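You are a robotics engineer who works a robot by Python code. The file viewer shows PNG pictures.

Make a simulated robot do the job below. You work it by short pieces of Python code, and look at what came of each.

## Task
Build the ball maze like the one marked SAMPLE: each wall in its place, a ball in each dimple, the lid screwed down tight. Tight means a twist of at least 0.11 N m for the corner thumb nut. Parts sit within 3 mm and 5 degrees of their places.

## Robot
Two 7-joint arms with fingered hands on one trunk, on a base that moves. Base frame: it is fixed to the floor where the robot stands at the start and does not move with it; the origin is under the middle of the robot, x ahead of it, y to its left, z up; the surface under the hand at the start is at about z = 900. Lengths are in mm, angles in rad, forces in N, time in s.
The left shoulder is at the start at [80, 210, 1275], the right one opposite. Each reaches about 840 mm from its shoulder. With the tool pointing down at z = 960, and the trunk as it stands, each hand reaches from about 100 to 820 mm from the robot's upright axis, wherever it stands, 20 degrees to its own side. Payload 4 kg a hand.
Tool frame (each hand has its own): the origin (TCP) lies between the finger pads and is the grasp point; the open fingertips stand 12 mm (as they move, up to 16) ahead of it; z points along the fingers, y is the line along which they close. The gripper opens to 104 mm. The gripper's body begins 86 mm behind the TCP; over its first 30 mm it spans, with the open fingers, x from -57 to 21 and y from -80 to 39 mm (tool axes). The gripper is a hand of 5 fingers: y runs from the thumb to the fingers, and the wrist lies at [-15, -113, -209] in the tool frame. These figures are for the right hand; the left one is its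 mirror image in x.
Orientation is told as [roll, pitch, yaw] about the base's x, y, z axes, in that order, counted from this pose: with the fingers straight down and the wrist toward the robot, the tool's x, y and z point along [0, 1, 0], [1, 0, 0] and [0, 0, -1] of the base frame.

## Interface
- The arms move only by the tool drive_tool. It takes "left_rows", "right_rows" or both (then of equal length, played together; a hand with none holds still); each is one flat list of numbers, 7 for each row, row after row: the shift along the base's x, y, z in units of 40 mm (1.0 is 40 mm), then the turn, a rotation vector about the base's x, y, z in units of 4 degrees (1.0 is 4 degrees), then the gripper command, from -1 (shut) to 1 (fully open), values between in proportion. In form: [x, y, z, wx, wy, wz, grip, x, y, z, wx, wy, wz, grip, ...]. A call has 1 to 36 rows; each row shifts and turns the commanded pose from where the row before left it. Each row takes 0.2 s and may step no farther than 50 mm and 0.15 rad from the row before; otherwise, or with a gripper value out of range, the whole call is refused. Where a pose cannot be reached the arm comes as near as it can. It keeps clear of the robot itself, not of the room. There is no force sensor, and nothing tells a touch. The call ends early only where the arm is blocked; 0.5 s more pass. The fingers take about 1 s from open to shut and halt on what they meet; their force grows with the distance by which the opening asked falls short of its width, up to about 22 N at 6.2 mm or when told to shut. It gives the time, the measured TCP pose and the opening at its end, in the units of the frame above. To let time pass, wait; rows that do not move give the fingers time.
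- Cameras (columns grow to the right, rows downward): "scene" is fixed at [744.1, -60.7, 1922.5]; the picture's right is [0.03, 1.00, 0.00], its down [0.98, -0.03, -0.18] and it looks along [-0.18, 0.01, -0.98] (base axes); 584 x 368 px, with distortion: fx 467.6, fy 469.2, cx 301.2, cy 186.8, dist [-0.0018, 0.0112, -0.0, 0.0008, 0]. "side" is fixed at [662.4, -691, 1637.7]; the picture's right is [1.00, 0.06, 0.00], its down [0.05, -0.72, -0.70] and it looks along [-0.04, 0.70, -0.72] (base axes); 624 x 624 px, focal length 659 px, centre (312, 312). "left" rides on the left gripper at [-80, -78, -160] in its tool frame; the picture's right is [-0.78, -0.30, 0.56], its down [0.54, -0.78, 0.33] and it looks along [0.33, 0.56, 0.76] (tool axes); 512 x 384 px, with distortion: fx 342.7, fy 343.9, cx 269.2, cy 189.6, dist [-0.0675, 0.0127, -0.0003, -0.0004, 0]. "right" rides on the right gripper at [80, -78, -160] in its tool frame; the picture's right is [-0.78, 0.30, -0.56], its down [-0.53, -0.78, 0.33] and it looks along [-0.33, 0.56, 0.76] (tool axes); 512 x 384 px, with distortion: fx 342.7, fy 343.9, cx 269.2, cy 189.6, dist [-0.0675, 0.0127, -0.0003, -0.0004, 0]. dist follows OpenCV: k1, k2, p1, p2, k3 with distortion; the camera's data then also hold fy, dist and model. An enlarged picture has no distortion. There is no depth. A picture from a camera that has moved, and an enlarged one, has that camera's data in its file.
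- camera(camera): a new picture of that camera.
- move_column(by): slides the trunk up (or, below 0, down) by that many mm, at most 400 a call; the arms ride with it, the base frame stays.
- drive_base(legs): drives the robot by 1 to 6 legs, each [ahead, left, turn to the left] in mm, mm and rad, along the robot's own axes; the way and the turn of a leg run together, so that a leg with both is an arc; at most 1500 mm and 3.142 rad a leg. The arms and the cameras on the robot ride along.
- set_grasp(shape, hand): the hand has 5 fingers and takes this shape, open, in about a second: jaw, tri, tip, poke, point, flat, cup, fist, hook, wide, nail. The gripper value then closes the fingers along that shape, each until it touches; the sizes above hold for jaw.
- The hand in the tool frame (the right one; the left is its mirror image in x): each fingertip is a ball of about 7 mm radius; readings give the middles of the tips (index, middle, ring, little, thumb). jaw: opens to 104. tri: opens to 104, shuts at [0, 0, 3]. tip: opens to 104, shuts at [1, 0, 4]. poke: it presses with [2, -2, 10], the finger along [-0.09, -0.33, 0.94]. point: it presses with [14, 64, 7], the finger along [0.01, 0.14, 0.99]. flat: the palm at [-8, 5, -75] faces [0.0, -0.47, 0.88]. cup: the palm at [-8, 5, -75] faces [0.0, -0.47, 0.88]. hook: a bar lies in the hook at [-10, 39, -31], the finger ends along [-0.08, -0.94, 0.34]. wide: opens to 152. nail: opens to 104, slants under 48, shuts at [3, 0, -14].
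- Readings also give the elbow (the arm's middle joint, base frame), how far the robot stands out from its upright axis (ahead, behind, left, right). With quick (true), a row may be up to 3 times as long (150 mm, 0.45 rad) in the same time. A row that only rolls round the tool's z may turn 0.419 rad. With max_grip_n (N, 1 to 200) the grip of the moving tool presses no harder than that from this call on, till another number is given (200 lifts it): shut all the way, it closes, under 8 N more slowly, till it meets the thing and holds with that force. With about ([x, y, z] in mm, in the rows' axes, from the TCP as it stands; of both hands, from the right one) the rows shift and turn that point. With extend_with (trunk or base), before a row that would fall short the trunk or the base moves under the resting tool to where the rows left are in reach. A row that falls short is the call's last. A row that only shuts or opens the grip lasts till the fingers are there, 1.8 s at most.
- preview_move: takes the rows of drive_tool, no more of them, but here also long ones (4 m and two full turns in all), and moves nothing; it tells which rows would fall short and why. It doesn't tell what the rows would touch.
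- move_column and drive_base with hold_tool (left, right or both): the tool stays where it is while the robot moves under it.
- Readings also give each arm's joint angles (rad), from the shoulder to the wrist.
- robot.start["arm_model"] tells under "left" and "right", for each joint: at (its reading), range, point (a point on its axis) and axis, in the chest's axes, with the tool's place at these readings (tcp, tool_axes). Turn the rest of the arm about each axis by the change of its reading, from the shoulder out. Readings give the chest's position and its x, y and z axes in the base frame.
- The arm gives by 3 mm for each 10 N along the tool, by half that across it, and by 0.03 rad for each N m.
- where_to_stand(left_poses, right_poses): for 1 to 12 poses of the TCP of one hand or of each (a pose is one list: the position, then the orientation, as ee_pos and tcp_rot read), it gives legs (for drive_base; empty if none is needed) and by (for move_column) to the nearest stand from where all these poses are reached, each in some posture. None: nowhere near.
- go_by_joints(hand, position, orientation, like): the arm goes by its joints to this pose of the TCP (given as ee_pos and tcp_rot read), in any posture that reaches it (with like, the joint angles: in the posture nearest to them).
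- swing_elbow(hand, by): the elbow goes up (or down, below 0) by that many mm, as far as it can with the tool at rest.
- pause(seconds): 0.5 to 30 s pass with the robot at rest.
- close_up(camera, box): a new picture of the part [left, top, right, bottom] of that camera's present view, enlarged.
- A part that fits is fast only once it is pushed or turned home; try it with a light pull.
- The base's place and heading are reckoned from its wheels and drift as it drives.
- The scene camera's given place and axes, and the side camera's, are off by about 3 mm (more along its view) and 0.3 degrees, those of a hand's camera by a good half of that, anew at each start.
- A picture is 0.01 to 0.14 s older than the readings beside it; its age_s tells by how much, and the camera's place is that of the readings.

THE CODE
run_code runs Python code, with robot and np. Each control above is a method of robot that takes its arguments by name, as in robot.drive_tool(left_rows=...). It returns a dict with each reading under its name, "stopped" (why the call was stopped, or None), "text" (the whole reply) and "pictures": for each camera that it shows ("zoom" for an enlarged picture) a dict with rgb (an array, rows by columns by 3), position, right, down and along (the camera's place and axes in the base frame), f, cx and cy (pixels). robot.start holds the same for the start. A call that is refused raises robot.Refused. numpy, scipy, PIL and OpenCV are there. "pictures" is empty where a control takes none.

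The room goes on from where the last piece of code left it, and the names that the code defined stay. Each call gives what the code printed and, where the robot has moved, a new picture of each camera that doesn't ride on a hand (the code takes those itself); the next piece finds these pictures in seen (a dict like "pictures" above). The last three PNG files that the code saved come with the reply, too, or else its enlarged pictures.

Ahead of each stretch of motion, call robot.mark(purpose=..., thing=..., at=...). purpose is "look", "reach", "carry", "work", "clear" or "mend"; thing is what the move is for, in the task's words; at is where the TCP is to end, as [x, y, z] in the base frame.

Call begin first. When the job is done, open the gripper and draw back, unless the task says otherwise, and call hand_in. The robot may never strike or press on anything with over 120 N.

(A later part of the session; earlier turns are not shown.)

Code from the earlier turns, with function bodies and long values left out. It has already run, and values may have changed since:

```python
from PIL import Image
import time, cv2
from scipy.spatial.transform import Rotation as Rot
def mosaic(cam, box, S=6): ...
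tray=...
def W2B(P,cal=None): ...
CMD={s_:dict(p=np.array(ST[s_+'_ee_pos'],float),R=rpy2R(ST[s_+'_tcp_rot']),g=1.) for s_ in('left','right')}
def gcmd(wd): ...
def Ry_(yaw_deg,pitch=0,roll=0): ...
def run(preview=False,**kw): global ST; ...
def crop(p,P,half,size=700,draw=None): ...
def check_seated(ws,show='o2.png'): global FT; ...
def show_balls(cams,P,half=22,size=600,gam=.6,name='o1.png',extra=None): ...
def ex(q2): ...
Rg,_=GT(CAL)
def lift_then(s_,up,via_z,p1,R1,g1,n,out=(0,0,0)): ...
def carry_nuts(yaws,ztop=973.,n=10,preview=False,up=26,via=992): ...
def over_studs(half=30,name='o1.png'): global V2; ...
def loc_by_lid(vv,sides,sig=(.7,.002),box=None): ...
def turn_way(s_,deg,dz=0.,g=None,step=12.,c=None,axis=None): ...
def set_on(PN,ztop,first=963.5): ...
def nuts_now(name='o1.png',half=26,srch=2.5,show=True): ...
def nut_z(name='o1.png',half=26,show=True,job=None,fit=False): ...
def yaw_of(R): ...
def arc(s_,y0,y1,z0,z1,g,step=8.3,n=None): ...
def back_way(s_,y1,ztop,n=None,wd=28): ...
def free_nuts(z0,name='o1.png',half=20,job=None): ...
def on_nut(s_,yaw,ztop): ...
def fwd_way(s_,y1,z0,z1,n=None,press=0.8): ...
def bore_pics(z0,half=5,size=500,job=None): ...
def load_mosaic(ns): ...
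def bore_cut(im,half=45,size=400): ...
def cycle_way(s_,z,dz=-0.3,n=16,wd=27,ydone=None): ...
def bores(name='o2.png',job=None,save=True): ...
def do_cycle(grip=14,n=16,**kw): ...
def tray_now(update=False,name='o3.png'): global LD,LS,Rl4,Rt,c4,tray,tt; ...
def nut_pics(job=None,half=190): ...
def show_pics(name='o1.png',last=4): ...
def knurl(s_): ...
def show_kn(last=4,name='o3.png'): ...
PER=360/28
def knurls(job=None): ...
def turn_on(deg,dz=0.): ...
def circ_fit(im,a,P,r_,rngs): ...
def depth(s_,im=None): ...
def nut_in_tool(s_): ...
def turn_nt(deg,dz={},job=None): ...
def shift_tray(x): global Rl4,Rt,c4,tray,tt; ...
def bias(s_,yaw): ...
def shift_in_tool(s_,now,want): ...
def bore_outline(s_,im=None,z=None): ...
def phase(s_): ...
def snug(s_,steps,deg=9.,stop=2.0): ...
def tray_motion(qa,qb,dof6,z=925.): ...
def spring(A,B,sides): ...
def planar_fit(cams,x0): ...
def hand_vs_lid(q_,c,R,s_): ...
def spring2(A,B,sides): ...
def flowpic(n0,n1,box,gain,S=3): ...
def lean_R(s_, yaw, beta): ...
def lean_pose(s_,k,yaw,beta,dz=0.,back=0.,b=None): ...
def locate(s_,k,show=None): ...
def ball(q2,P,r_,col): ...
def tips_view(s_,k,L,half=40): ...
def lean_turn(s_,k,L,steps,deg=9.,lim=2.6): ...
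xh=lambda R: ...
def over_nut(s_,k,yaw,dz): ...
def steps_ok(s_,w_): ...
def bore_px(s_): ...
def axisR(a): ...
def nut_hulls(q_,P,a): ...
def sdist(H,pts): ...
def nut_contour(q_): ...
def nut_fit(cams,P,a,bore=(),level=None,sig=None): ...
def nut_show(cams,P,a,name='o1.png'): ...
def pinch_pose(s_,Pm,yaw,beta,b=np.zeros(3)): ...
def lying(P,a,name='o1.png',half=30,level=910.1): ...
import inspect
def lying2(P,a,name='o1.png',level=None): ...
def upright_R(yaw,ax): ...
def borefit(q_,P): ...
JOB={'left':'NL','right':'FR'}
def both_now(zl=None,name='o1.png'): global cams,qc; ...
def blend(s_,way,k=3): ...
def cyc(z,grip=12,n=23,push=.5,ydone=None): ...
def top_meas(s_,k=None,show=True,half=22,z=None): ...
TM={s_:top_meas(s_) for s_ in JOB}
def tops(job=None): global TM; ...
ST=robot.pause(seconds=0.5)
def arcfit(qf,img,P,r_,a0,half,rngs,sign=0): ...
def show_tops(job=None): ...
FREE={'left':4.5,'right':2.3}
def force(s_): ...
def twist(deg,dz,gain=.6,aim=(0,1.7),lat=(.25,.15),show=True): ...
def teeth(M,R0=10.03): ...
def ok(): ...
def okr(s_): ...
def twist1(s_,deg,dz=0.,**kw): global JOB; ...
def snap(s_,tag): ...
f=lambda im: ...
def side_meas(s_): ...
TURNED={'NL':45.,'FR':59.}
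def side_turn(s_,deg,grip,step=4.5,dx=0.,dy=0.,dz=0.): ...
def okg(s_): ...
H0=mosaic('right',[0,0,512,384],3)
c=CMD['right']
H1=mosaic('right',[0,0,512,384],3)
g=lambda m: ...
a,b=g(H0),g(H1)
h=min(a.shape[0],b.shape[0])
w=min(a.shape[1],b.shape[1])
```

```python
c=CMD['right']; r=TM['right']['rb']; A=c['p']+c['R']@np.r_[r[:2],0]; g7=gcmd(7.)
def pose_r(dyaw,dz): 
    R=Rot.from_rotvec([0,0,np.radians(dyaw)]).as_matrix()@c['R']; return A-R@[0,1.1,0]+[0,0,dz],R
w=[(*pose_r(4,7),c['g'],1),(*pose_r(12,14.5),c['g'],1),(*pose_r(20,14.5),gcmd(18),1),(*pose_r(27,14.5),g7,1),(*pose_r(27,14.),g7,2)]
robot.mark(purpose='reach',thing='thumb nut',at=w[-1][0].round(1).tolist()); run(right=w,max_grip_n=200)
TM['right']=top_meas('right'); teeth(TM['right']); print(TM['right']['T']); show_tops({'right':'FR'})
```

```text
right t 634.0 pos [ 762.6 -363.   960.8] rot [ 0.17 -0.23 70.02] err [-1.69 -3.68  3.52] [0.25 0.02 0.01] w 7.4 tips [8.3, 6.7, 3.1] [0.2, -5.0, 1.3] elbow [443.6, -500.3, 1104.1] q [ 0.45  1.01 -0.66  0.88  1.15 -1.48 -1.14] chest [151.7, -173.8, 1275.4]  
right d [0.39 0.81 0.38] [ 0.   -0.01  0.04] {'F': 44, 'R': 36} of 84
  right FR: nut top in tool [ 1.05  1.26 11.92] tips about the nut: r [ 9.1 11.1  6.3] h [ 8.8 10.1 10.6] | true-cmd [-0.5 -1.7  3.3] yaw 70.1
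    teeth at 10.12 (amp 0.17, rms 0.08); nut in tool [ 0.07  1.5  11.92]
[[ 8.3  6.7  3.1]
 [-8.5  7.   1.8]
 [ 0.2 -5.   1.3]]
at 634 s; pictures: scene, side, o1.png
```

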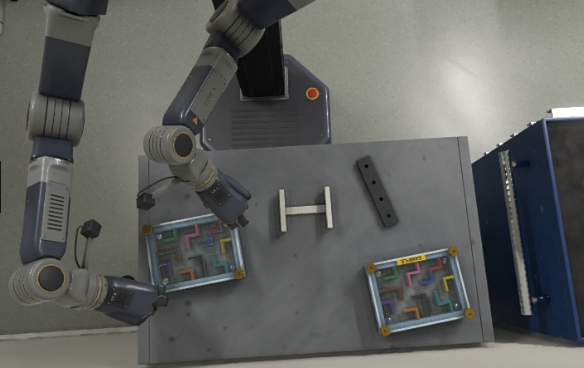

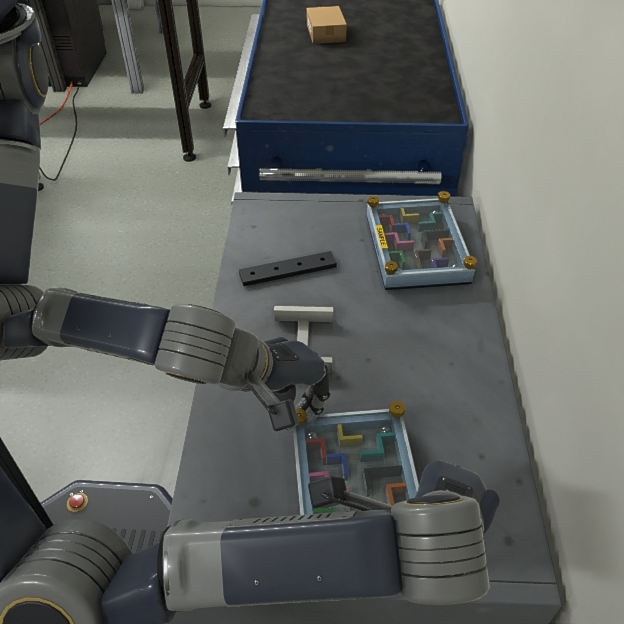

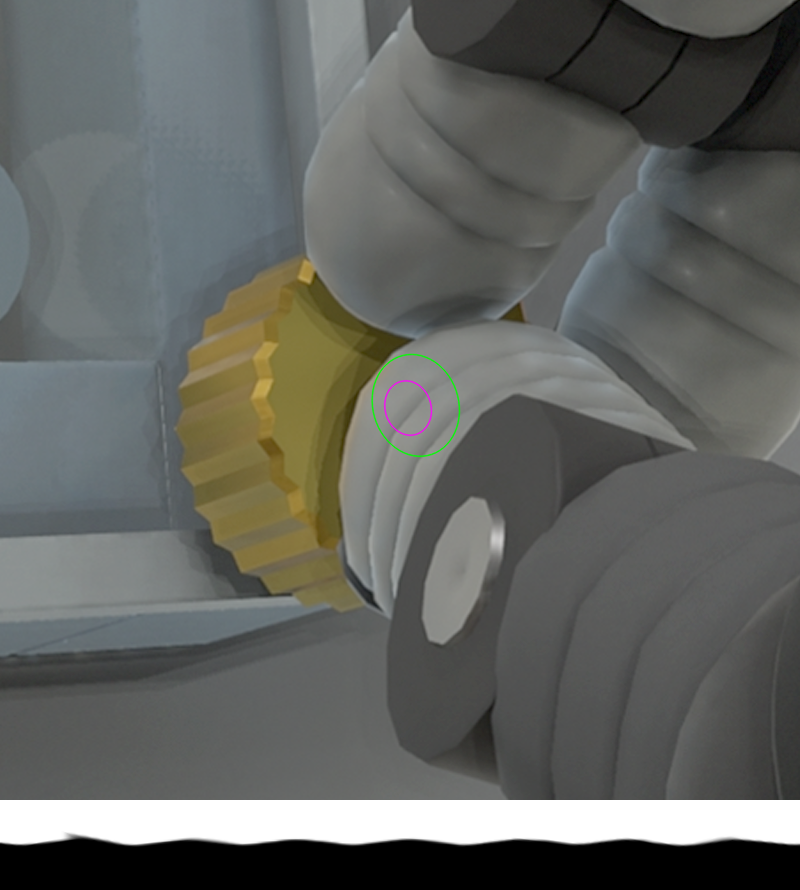

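```python
c=CMD['right']; run(right=[(c['p'],c['R'],gcmd(13),1),(c['p'],c['R'],gcmd(6),1)],max_grip_n=1)
TM['right']=top_meas('right'); teeth(TM['right']); print(TM['right']['T']); show_tops({'right':'FR'})
```

```text
right t 635.2 pos [ 762.6 -362.9  960.8] rot [ 0.17 -0.23 70.02] err [-1.69 -3.58  3.52] [0.25 0.02 0.01] w 5.7 tips [8.9, 10.8, 3.9] [-0.1, -11.5, 3.7] elbow [441.8, -499.9, 1101.5] q [ 0.45  1.01 -0.66  0.88  1.15 -1.48 -1.14] chest [151.7, -173.8, 1275.4]  
right d [0.35 0.74 0.34] [ 0.   -0.01  0.01] {'F': 43, 'R': 33} of 82
  right FR: nut top in tool [ 0.98  1.22 11.83] tips about the nut: r [12.4 13.4 12.8] h [7.9 8.3 8.1] | true-cmd [-0.6 -1.7  3.2] yaw 70.0
    teeth at 10.18 (amp 0.17, rms 0.08); nut in tool [-0.    1.46 11.83]
[[  8.9  10.8   3.9]
 [ -8.9  10.2   3.5]
 [ -0.1 -11.5   3.7]]
at 635 s; pictures: scene, side, o1.png
```

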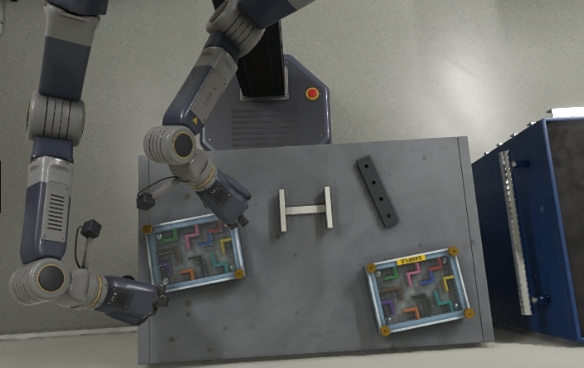

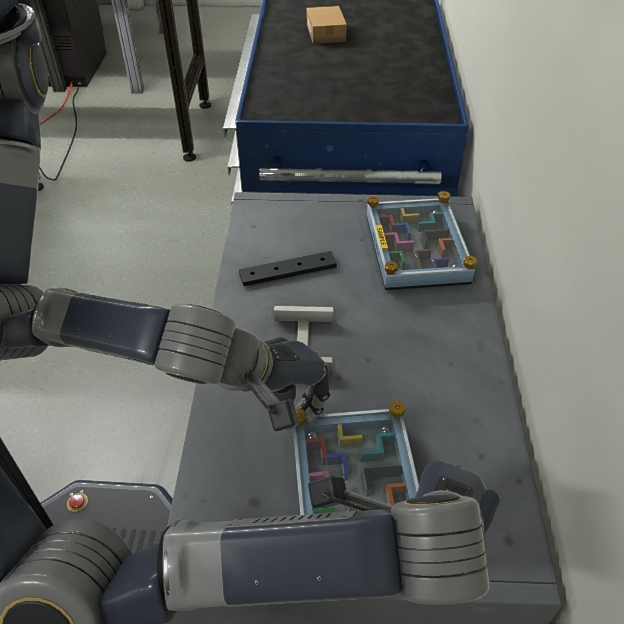

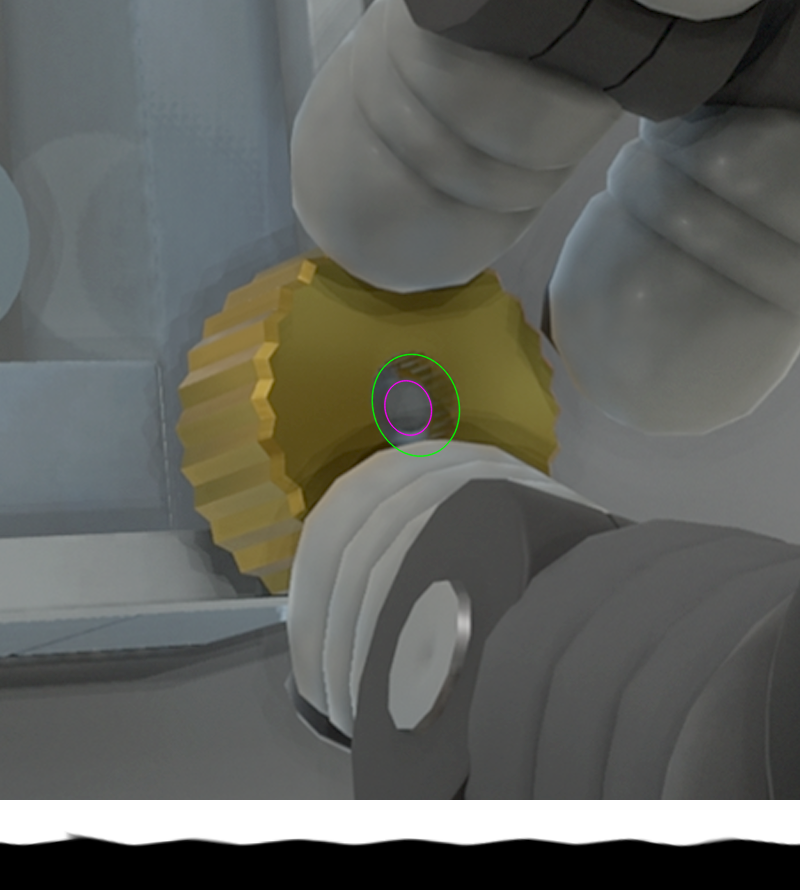

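```python
FREE['right']=3.2; c=CMD['right']; g=gcmd(2.8); yt=c['R'][:,1]
p1=c['p']+[0,0,-1.6]; p2=p1+[0,0,-9.]-yt*9*.3
robot.mark(purpose='work',thing='thumb nut',at=p2.round(1).tolist())
run(right=[(c['p'],c['R'],g,1),(p1,c['R'],g,1),(p2,c['R'],g,4),(p2,c['R'],g,1)],max_grip_n=1)
TM['right']=top_meas('right'); teeth(TM['right']); print(TM['right']['T'].tolist(),force('right')); show_tops({'right':'FR'})
```

```text
right t 637.1 pos [ 763.9 -360.7  957.7] rot [-0.06 -0.52 70.02] err [ 0.54  1.16 11.02] [ 0.45 -0.29  0.01] w 2.9 tips [9.2, 8.9, 3.7] [0.2, -10.1, 2.9] elbow [441.6, -500.6, 1101.4] q [ 0.44  1.01 -0.66  0.87  1.15 -1.46 -1.16] chest [149.6, -172.9, 1276.3]  
right d [0.11 0.67 0.19] [-0.04 -0.01  0.16] {'F': 44, 'R': 32} of 82
  right FR: nut top in tool [0.96 0.07 9.81] tips about the nut: r [12.1 12.8 10.2] h [6.1 6.4 6.9] | true-cmd [ 0.7  2.  11.8] yaw 70.2
    teeth at 9.93 (amp 0.17, rms 0.08); nut in tool [-0.04  0.27  9.81]
[[9.2, 8.9, 3.7], [-9.0, 8.1, 3.4], [0.2, -10.1, 2.9]] 28.62066107518119
at 637 s; pictures: scene, side, o1.png
```

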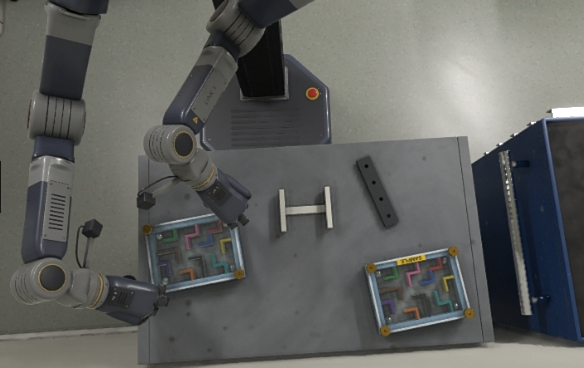

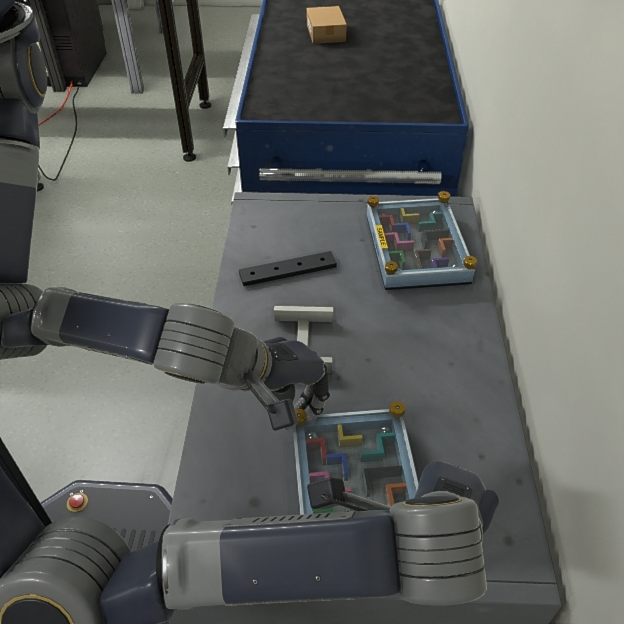

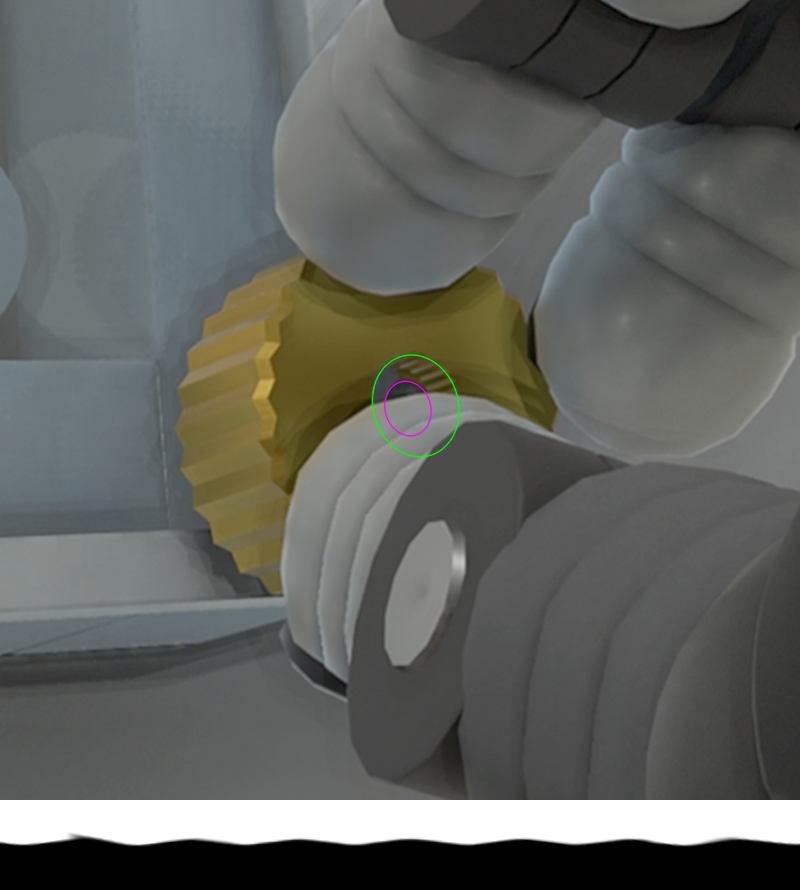

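```python
def press_turn(s_,deg,dz=0.,gain=.6,aim=(0.,1.4),back=.5,step=4.):
    c=CMD[s_]; M=TM[s_]; r=M['rb']; cor=gain*(c['R']@np.r_[r[:2]-aim,0]); sh=-c['R'][:,1]*dz*back+[0,0,-dz]; w=[]; p0=c['p']
    if abs(dz)>.3: p0=p0+sh+cor*.5; cor=cor*.5; w.append((p0,c['R'],c['g'],max(1,int(np.ceil(abs(dz)/2.5)))))
    n=int(np.ceil(abs(deg)/step)); lean=c['R'][:,1]*back*.3*(force(s_)+dz/.3)   # the arm's give along the tool's y turns with the hand
    A=p0+lean+c['R']@[aim[0],aim[1],0]
    for i in range(1,n+1):
        Rd=Rot.from_rotvec([0,0,-np.radians(deg)*i/n]).as_matrix(); w.append((A+Rd@(p0-A)+cor*i/n,Rd@c['R'],c['g'],1))
    robot.mark(purpose='work',thing='thumb nut',at=w[-1][0].round(1).tolist()); run(**{s_:w})
    old=M; TM[s_]=M=top_meas(s_); teeth(M); dy=(yaw_of(old['Rv'])-yaw_of(M['Rv'])+180)%360-180; dn=(old['ph']-M['ph']+1.8)%PER-1.8; TURNED[JOB[s_]]+=dn
    print('    => hand turned %.1f, nut %.1f, past seat %.1f, press %.0f N, tips'%(dy,dn,TURNED[JOB[s_]],force(s_)),M['T'].tolist()); return dn
TURNED['FR']=56.
press_turn('right',6,6.5,gain=.9); show_tops({'right':'FR'})
```

```text
right t 638.6 pos [ 762.1 -362.   958. ] rot [-0.63 -1.6  64.29] err [ 1.03  3.51 17.82] [ 1.14 -1.33  0.27] w 3.3 tips [9.2, 8.9, 3.7] [0.4, -9.6, 3.4] elbow [432.7, -502.2, 1088.6] q [ 0.48  0.96 -0.66  0.96  1.11 -1.42 -1.05] chest [149.1, -172.2, 1275.9]  
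right d [0.74 1.12 0.62] [-0.03 -0.02  0.21] {'F': 42, 'R': 38} of 81
  right FR: nut top in tool [0.74 0.23 9.7 ] tips about the nut: r [12.1 13.4  9.8] h [6.  6.4 6.3] | true-cmd [ 2.5  5.4 18.2] yaw 64.5
    teeth at 10.09 (amp 0.17, rms 0.09); nut in tool [0.19 1.16 9.73]
    => hand turned 5.7, nut -0.2, past seat 55.8, press 50 N, tips [[9.2, 8.9, 3.7], [-8.6, 9.9, 3.3], [0.4, -9.6, 3.4]]
at 639 s; pictures: scene, side, o1.png
```

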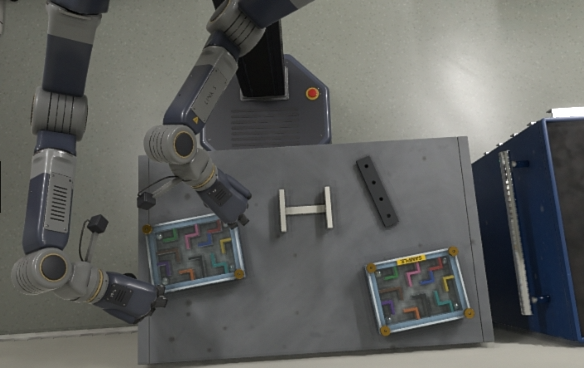

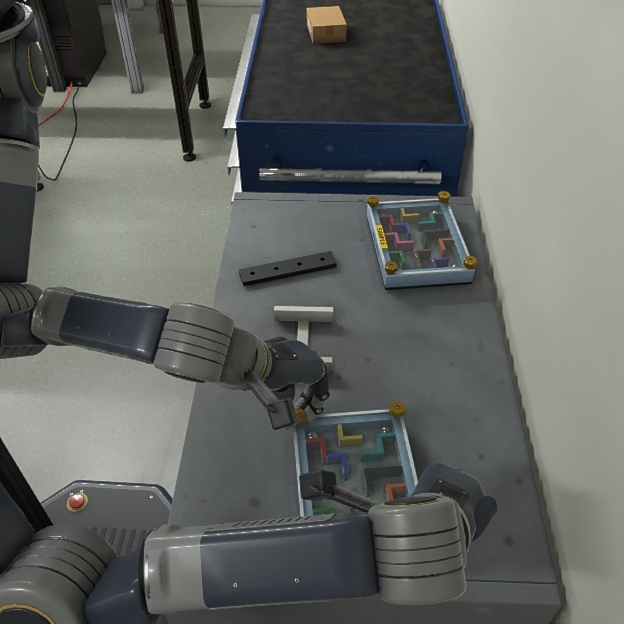

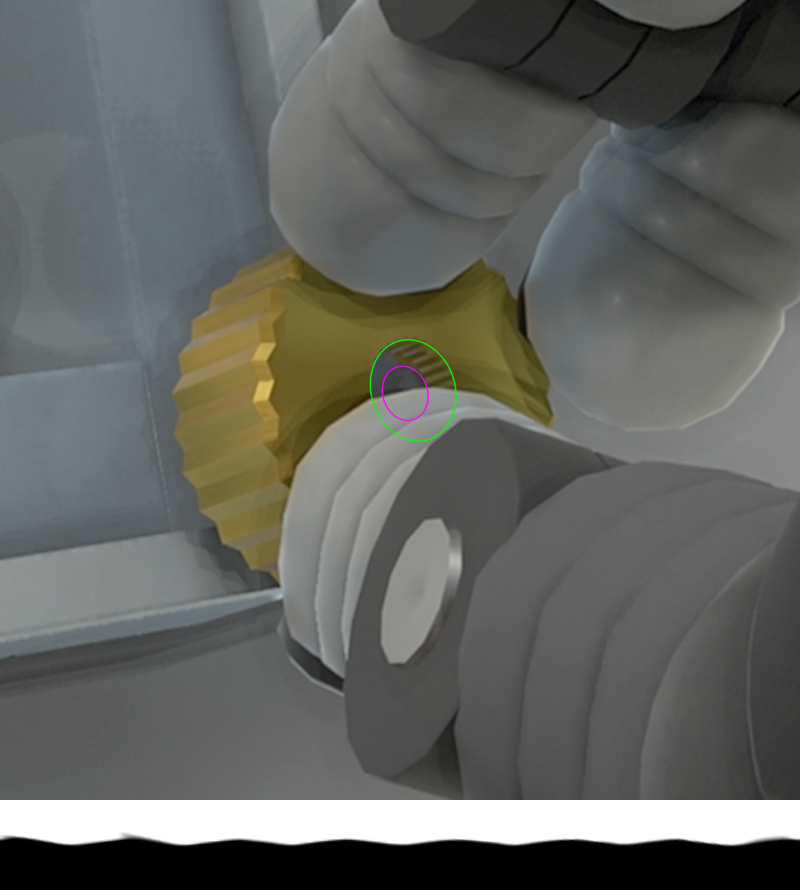

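```python
def okp(s_): r=TM[s_]['rb']; return np.hypot(r[0],r[1]-1.4)<2.0 and r[2]>8.
for i in range(2):
    press_turn('right',8)
    if not okp('right'): break
show_tops({'right':'FR'})
```

```text
right t 639.3 pos [ 761.7 -360.3  957.6] rot [-0.29 -1.49 56.49] err [ 1.87  4.67 17.41] [ 1.05 -1.12  0.48] w 3.2 tips [9.2, 8.9, 3.7] [-0.3, -10.4, 3.3] elbow [420.7, -508.2, 1078.3] q [ 0.51  0.91 -0.69  1.05  1.06 -1.36 -0.89] chest [150.1, -172.5, 1274.2]  
right d [0.71 0.18 0.46] [-0.09 -0.02  0.16] {'F': 42, 'R': 37} of 80
  right FR: nut top in tool [ 0.35 -0.01  9.54] tips about the nut: r [12.6 11.9 10.4] h [5.8 5.8 6.2] | true-cmd [ 3.5  5.2 18. ] yaw 56.6
    teeth at 9.98 (amp 0.16, rms 0.09); nut in tool [-0.67  0.3   9.56]
    => hand turned 7.8, nut 0.1, past seat 55.9, press 49 N, tips [[9.2, 8.9, 3.7], [-8.1, 8.4, 3.7], [-0.3, -10.4, 3.3]]
right t 640.2 pos [ 761.9 -360.3  959.6] rot [-0.29 -1.83 48.47] err [ 3.07  4.68 19.42] [ 1.14 -1.49  0.46] w 2.2 tips [9.2, 8.9, 3.7] [-0.3, -10.4, 3.3] elbow [411.9, -503.3, 1063.7] q [ 0.53  0.86 -0.69  1.15  0.97 -1.32 -0.72] chest [149.9, -172.0, 1274.3]  
right d [-0.14  1.01 -0.1 ] [-0.1  -0.02  0.11] {'F': 42, 'R': 34} of 77
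  right FR: nut top in tool [-1.13  0.29 10.72] tips about the nut: r [13.5 12.3 10.7] h [7.  5.  7.4] | true-cmd [ 3.   5.9 19.2] yaw 48.6
    teeth at 10.05 (amp 0.16, rms 0.11); nut in tool [-2.14  0.69 10.74]
    => hand turned 8.1, nut -0.1, past seat 55.9, press 53 N, tips [[9.2, 8.9, 3.7], [-8.6, 10.0, 5.7], [-0.3, -10.4, 3.3]]
at 640 s; pictures: scene, side, o1.png
```

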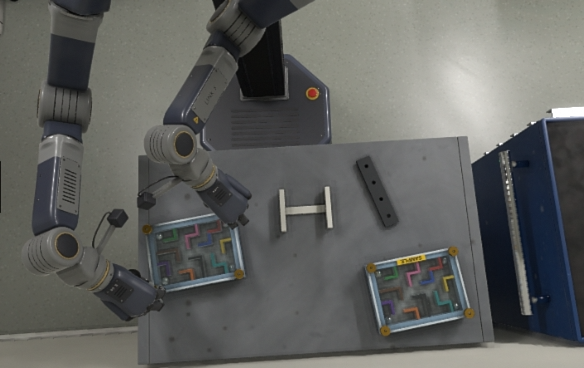

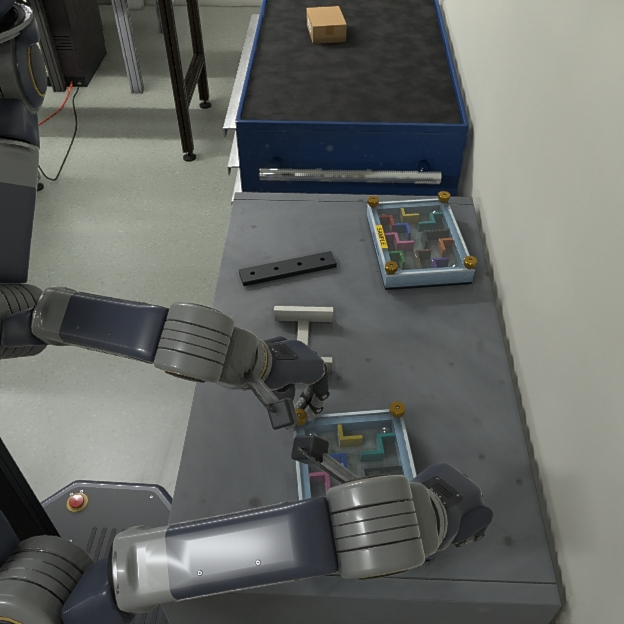

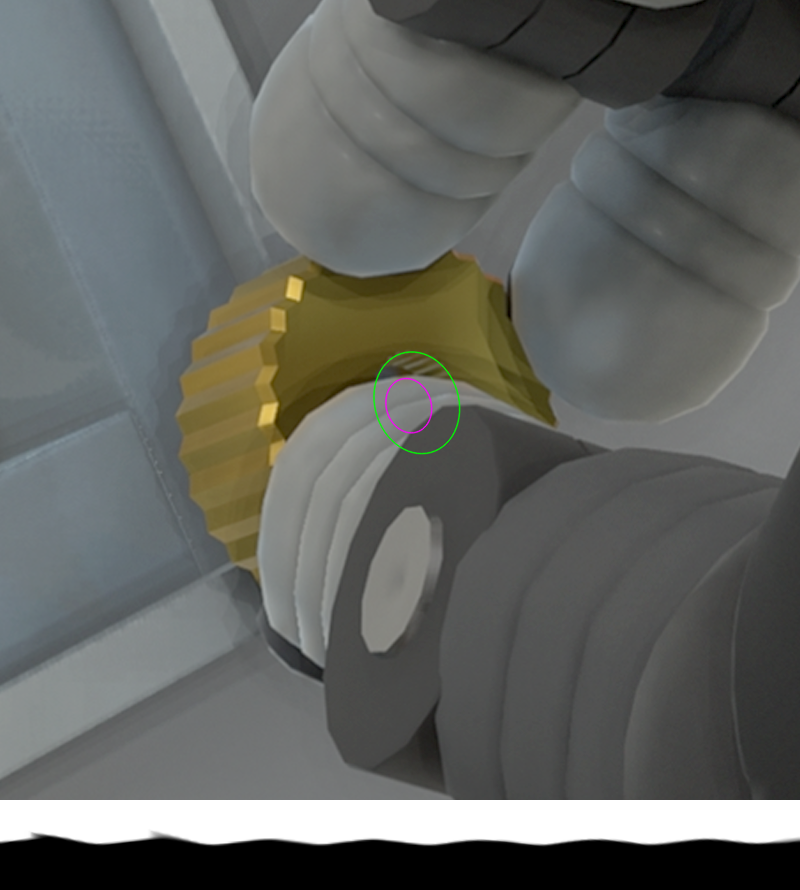

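```python
def defl(s_):
    M=TM[s_]; d=W2B(M['tv'])-CMD[s_]['p']-[-.6,-1.7,3.2]; print('    arm give in tool axes',(M['Rv'].T@d).round(1))
defl('right'); SN=[]
def keep(s_,tag):
    M=TM[s_]; q2=crop(M['qf'],M['Pb'],20,600); im=(255*(q2['rgb']/255.)**.65).astype(np.uint8); cv2.putText(im,tag,(8,24),0,.8,(0,255,0),2); im[::30,::30]=(255,0,0); SN.append(im); Image.fromarray(np.hstack(SN[-3:])).save('o1.png')
keep('right','a')
press_turn('right',5,gain=1.0); defl('right'); keep('right','b')
```

```text
arm give in tool axes [  2.2   8.6 -15.7]
right t 640.9 pos [ 762.3 -361.8  959.4] rot [-0.11 -1.89 43.49] err [ 2.94  4.57 19.22] [ 1.17 -1.5   0.48] w 3.1 tips [9.2, 8.9, 3.7] [-0.3, -10.4, 3.3] elbow [407.5, -504.2, 1061.9] q [ 0.54  0.84 -0.7   1.2   0.91 -1.3  -0.62] chest [149.3, -171.4, 1275.2]  
right d [-0.1   1.2  -0.11] [-0.17 -0.03  0.26] {'F': 43, 'R': 30} of 75
  right FR: nut top in tool [-0.87  0.57 10.95] tips about the nut: r [13.1 11.5 11. ] h [7.2 7.5 7.6] | true-cmd [ 2.5  7.  19.4] yaw 43.8
    teeth at 10.12 (amp 0.16, rms 0.10); nut in tool [-1.78  0.98 10.96]
    => hand turned 4.8, nut -0.1, past seat 55.8, press 54 N, tips [[9.2, 8.9, 3.7], [-8.1, 9.5, 3.4], [-0.3, -10.4, 3.3]]
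    arm give in tool axes [  4.    8.7 -16. ]
at 641 s; pictures: scene, side, o1.png
```

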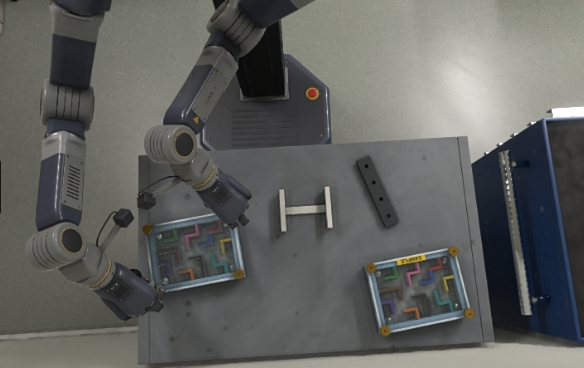

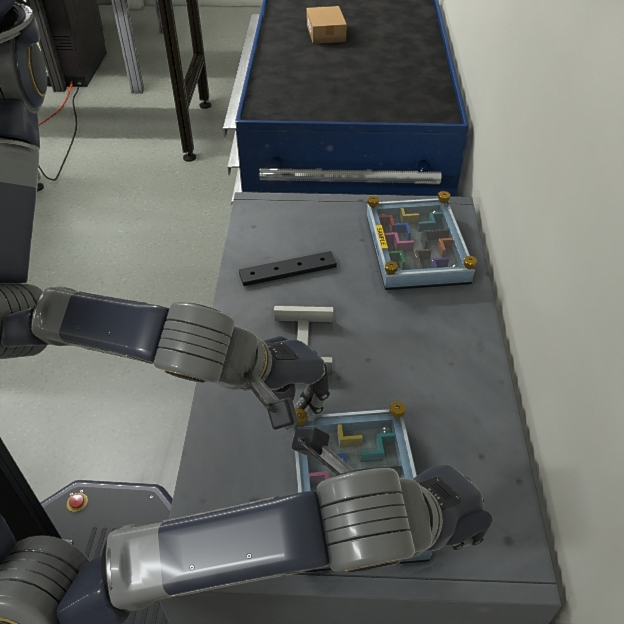

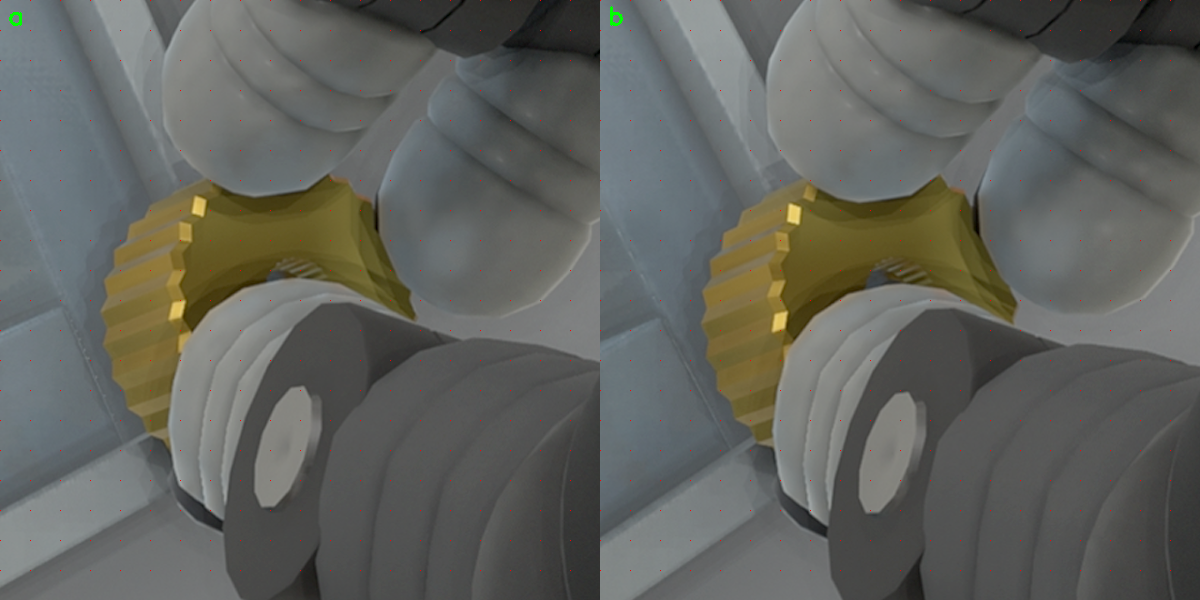

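```python
TM['right']['rb']=np.array([-1.8,2.6,0])*[1,1,0]+[0,0,10.9]; TM['right']['rb'][1]=0.0
press_turn('right',2,gain=1.0); defl('right'); keep('right','c')
```

```text
right t 641.6 pos [ 761.5 -362.6  960.2] rot [-0.23 -1.6  41.6 ] err [ 2.16  5.79 20.02] [ 0.84 -1.4   0.59] w 3.1 tips [9.2, 8.9, 3.7] [-0.3, -10.4, 3.3] elbow [405.1, -501.6, 1062.1] q [ 0.54  0.83 -0.7   1.21  0.88 -1.3  -0.58] chest [149.4, -171.2, 1275.2]  
right d [ 0.08  1.51 -0.01] [-0.14 -0.03  0.19] {'F': 43, 'R': 28} of 72
  right FR: nut top in tool [-0.25  1.63 11.28] tips about the nut: r [11.9 11.1 12. ] h [7.6 7.9 8. ] | true-cmd [ 2.2  7.9 19.7] yaw 41.8
    teeth at 7.53 (amp 0.16, rms 0.10); nut in tool [-1.15  2.05 11.3 ]
    => hand turned 2.0, nut 2.6, past seat 58.4, press 55 N, tips [[9.2, 8.9, 3.7], [-8.1, 9.5, 3.4], [-0.3, -10.4, 3.3]]
    arm give in tool axes [  5.2   8.9 -16.3]
at 642 s; pictures: scene, side, o1.png
```

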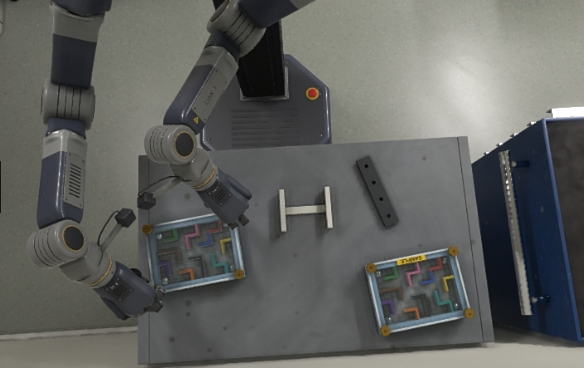

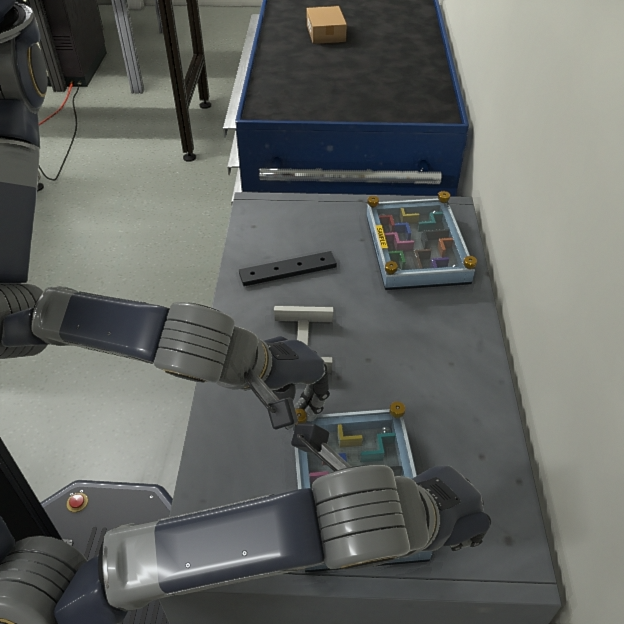

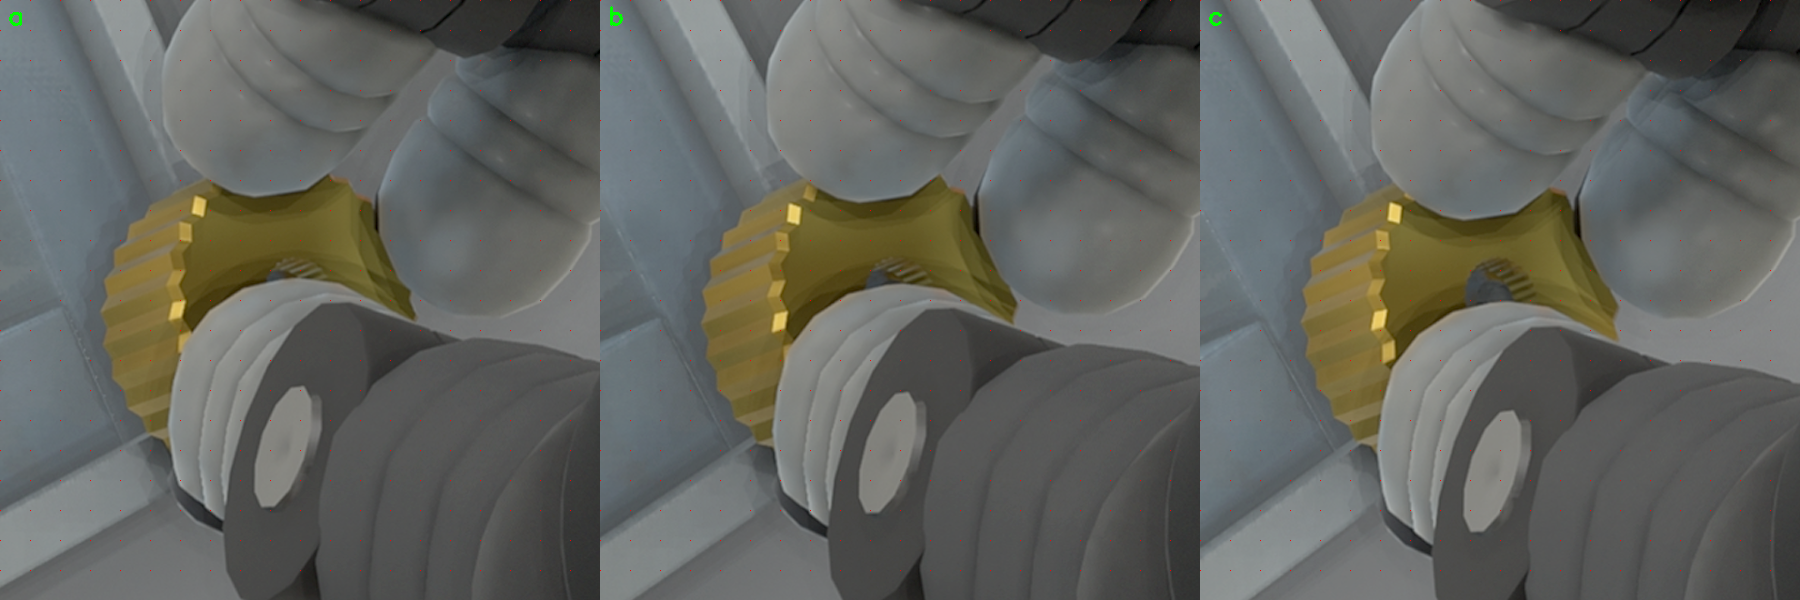

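```python
M=TM['right']; c=CMD['right']; give=W2B(M['tv'])-c['p']-[-.6,-1.7,3.2]; print(give)
pr=c['p']+give; cl=CMD['left']
wr=[(c['p']+give*[.55,.55,.4],c['R'],c['g'],2),(pr,c['R'],c['g'],3),(pr+[0,0,8],c['R'],c['g'],1),(pr+[0,0,14],c['R'],gcmd(30),2)]
wl=[(cl['p'],cl['R'],-1,7),(cl['p'],cl['R'],gcmd(32),1)]
robot.mark(purpose='clear',thing='thumb nuts',at=wr[-1][0].round(1).tolist()); run(left=wl,right=wr,max_grip_n=12)
for s_ in JOB: side_meas(s_)
show_tops()
```

```text
[ 2.8   9.6  16.51]
left t 643.7 pos [ 609.9 -207.5  946.7] rot [ 0.11  0.06 44.4 ] err [ 1.58 -0.49  4.  ] [-0.01  0.08 -0.6 ] w 16.3 tips [-8.6, 16.3, 3.5] [-0.3, -17.6, 2.5] elbow [249.9, -171.6, 1059.6] q [-1.4   0.82  0.96  1.37 -1.26 -1.56  1.1 ] chest [152.7, -174.2, 1275.0]  
right t 643.7 pos [ 761.1 -361.   973.4] rot [ 0.29 -0.06 40.91] err [-1.04 -2.21  2.7 ] [ 0.21  0.1  -0.1 ] w 27.0 tips [9.4, 22.5, 4.2] [-0.8, -21.5, 3.0] elbow [411.6, -500.7, 1069.5] q [ 0.52  0.87 -0.69  1.23  0.87 -1.35 -0.52] chest [152.7, -174.2, 1275.0]  
left d [ 0.26 -0.05 -0.05] [ 0.01 -0.09  0.07] {'N': 22, 'L': 31} of 71
  left NL: nut top in tool [ 1.11  0.69 -2.06] tips about the nut: r [18.4 15.4 18.3] h [-5.6 -6.1 -4.6] | true-cmd [ 2.4 -0.7  4.1] yaw 44.5
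    teeth at 0.11 (amp 0.16, rms 0.10); nut in tool [ 0.46  1.34 -2.06]
    depth 0.786 (fit 0.02 0.02), bore teeth 6.38, bore in tool [ 0.51  1.58 -2.06] tips [[-8.6, 16.3, 3.5], [8.4, 14.3, 4.0], [-0.3, -17.6, 2.5]]
right d [ 0.48 -0.45  0.32] [-0.13 -0.03  0.22] {'F': 48, 'R': 29} of 78
  right FR: nut top in tool [-0.22  1.45 24.71] tips about the nut: r [23.1 22.  23. ] h [20.5 19.9 21.7] | true-cmd [-0.1 -1.5  2.7] yaw 41.1
    teeth at 7.31 (amp 0.16, rms 0.13); nut in tool [-1.2   1.9  24.71]
    depth 0.806 (fit 0.03 0.02), bore teeth 0.90, bore in tool [-1.13  1.87 24.71] tips [[9.4, 22.5, 4.2], [-9.5, 21.4, 4.8], [-0.8, -21.5, 3.0]]
at 644 s; pictures: scene, side, o1.png
```

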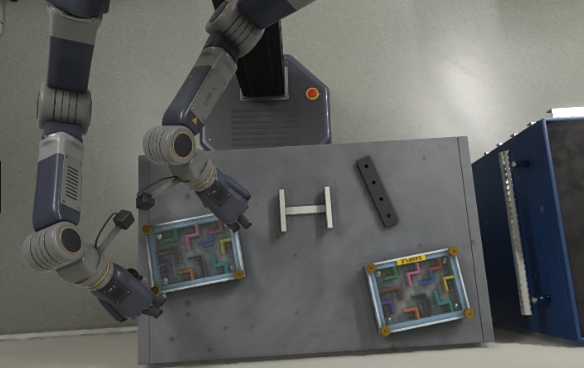

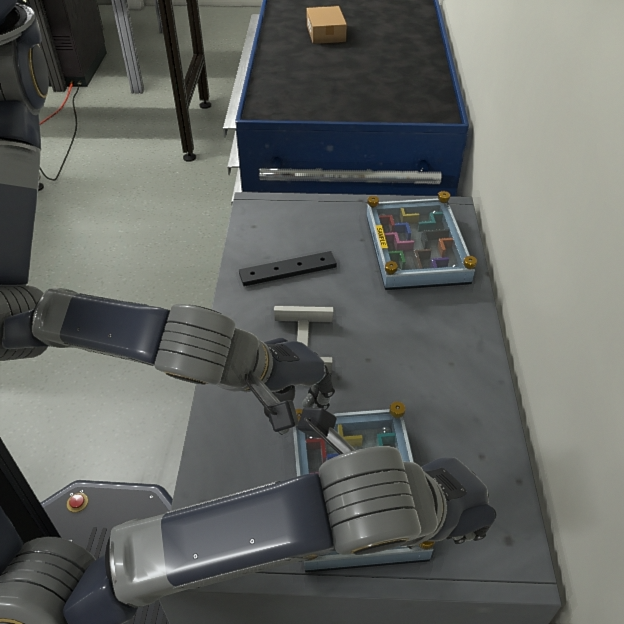

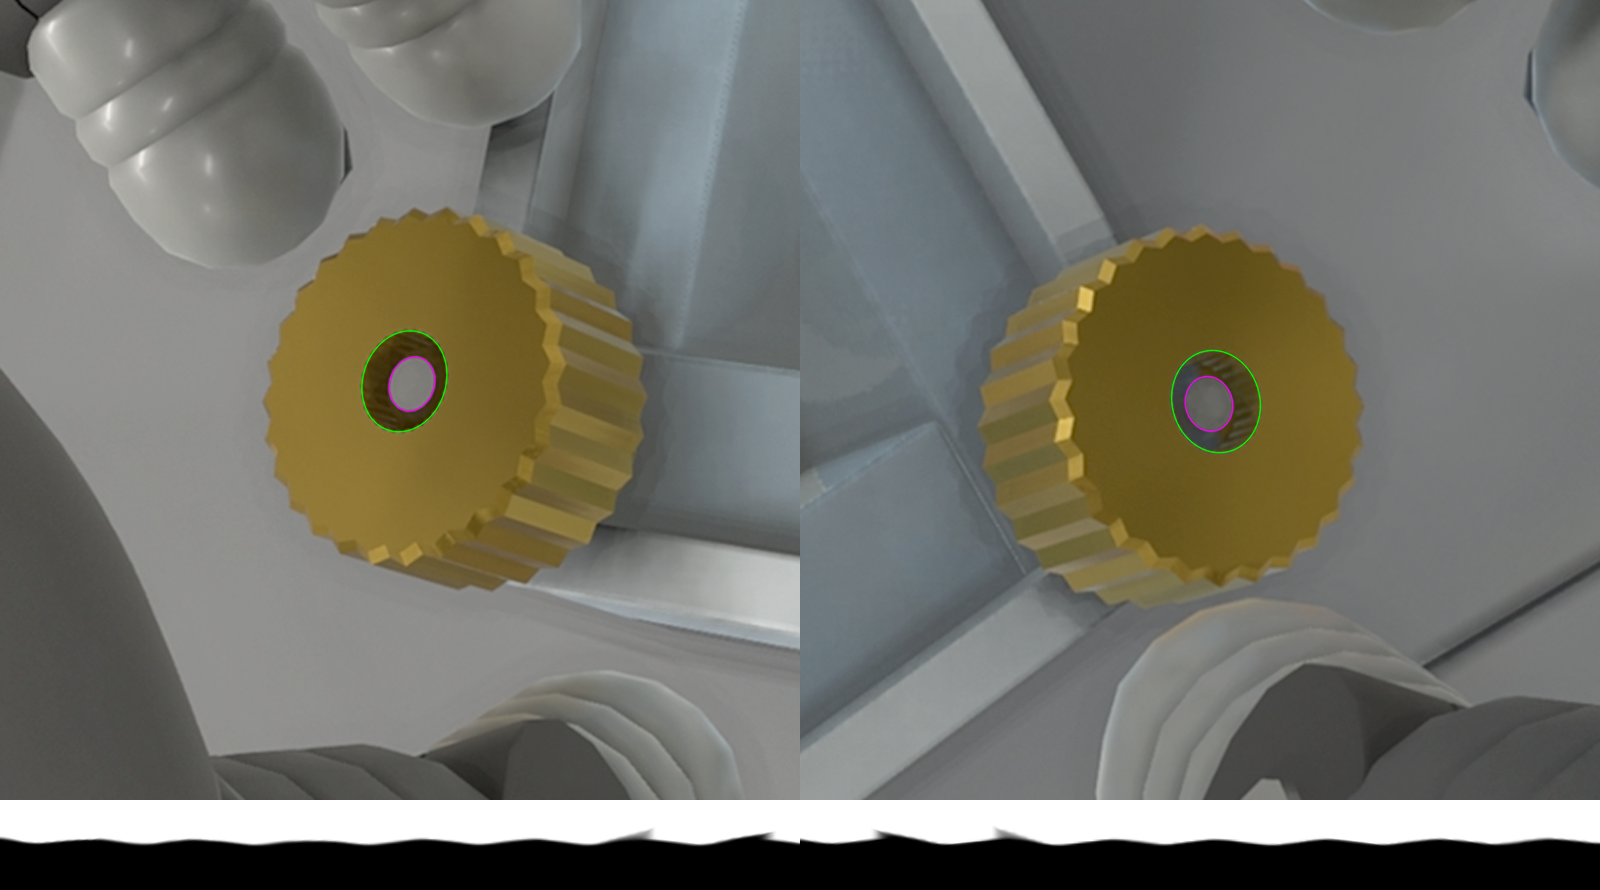

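```python
pl=np.array([500.,-90.,1075.]); pr=np.array([590.,-480.,1085.])
Rl_,Rr_=Rg.T@Ry_(10),Rg.T@Ry_(15)
wl=lift_then('left',26,1050,pl,Rl_,.5,8); wr=lift_then('right',20,1060,pr,Rr_,.5,8)
steps_ok('left',wl); steps_ok('right',wr); run(left=wl,right=wr,preview=True)
```

```text
left 10 rows, longest 32.2 mm, 0.107 rad
right 10 rows, longest 38.2 mm, 0.079 rad
10 rows: every row is in reach
left fingertips at the last pose, as now bent (base frame): [[526.0, -95.0, 1074.0], [524.0, -77.0, 1074.0], [493.0, -66.0, 1139.0], [488.0, -55.0, 1143.0], [478.0, -94.0, 1076.0]]
right fingertips at the last pose, as now bent (base frame): [[608.0, -468.0, 1084.0], [613.0, -485.0, 1084.0], [589.0, -508.0, 1144.0], [590.0, -520.0, 1150.0], [567.0, -488.0, 1085.0]]
at 644 s; pictures: scene, side
```

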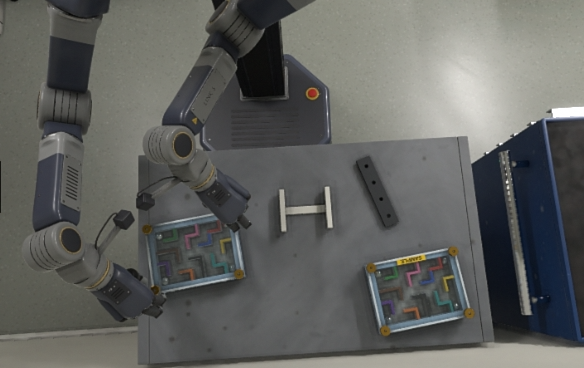

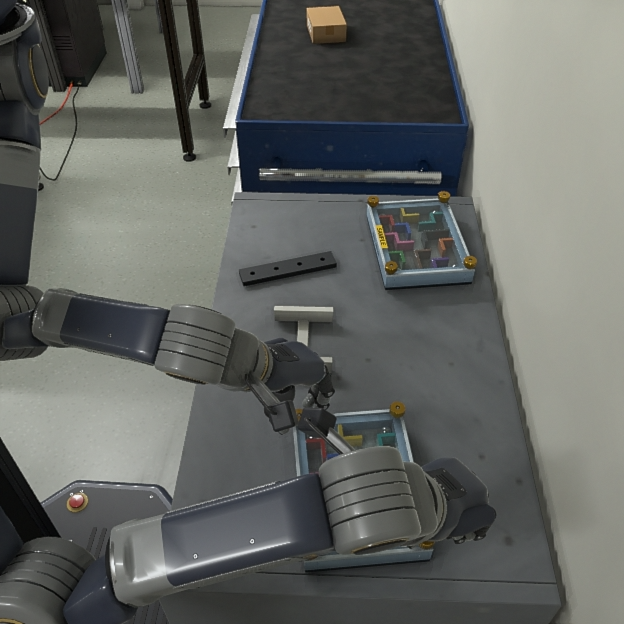

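```python
pr=np.array([530.,-440.,1085.]); wl=lift_then('left',26,1050,pl,Rl_,1.,10); wr=lift_then('right',20,1060,pr,Rr_,1.,10)
steps_ok('left',wl); steps_ok('right',wr)
robot.mark(purpose='clear',thing='ball maze',at=pr.tolist()); run(left=wl,right=wr)
tray_now(update=True); print(tray,np.degrees(tray[2]))
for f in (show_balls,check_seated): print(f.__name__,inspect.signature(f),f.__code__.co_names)
```

```text
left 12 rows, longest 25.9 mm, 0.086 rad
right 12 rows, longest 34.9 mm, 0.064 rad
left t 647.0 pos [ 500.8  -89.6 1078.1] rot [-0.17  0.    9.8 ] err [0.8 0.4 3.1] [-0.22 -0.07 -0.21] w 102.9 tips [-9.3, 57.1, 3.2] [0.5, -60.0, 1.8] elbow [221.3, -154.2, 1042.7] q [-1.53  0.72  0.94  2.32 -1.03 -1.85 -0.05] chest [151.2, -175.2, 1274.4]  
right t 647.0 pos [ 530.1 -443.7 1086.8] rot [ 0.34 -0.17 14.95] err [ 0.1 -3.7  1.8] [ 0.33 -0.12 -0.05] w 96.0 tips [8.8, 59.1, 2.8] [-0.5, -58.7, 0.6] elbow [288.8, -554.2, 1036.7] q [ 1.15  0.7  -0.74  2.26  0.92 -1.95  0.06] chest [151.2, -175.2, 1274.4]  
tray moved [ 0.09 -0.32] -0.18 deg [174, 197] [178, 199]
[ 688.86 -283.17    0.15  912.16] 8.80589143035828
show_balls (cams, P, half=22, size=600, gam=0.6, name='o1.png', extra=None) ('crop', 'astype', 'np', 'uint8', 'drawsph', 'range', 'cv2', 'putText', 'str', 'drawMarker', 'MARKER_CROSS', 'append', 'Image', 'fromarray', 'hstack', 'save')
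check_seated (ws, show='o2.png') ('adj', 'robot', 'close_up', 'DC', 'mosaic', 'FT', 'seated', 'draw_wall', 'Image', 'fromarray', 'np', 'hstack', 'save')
at 652 s; pictures: scene, side, o3.png
```

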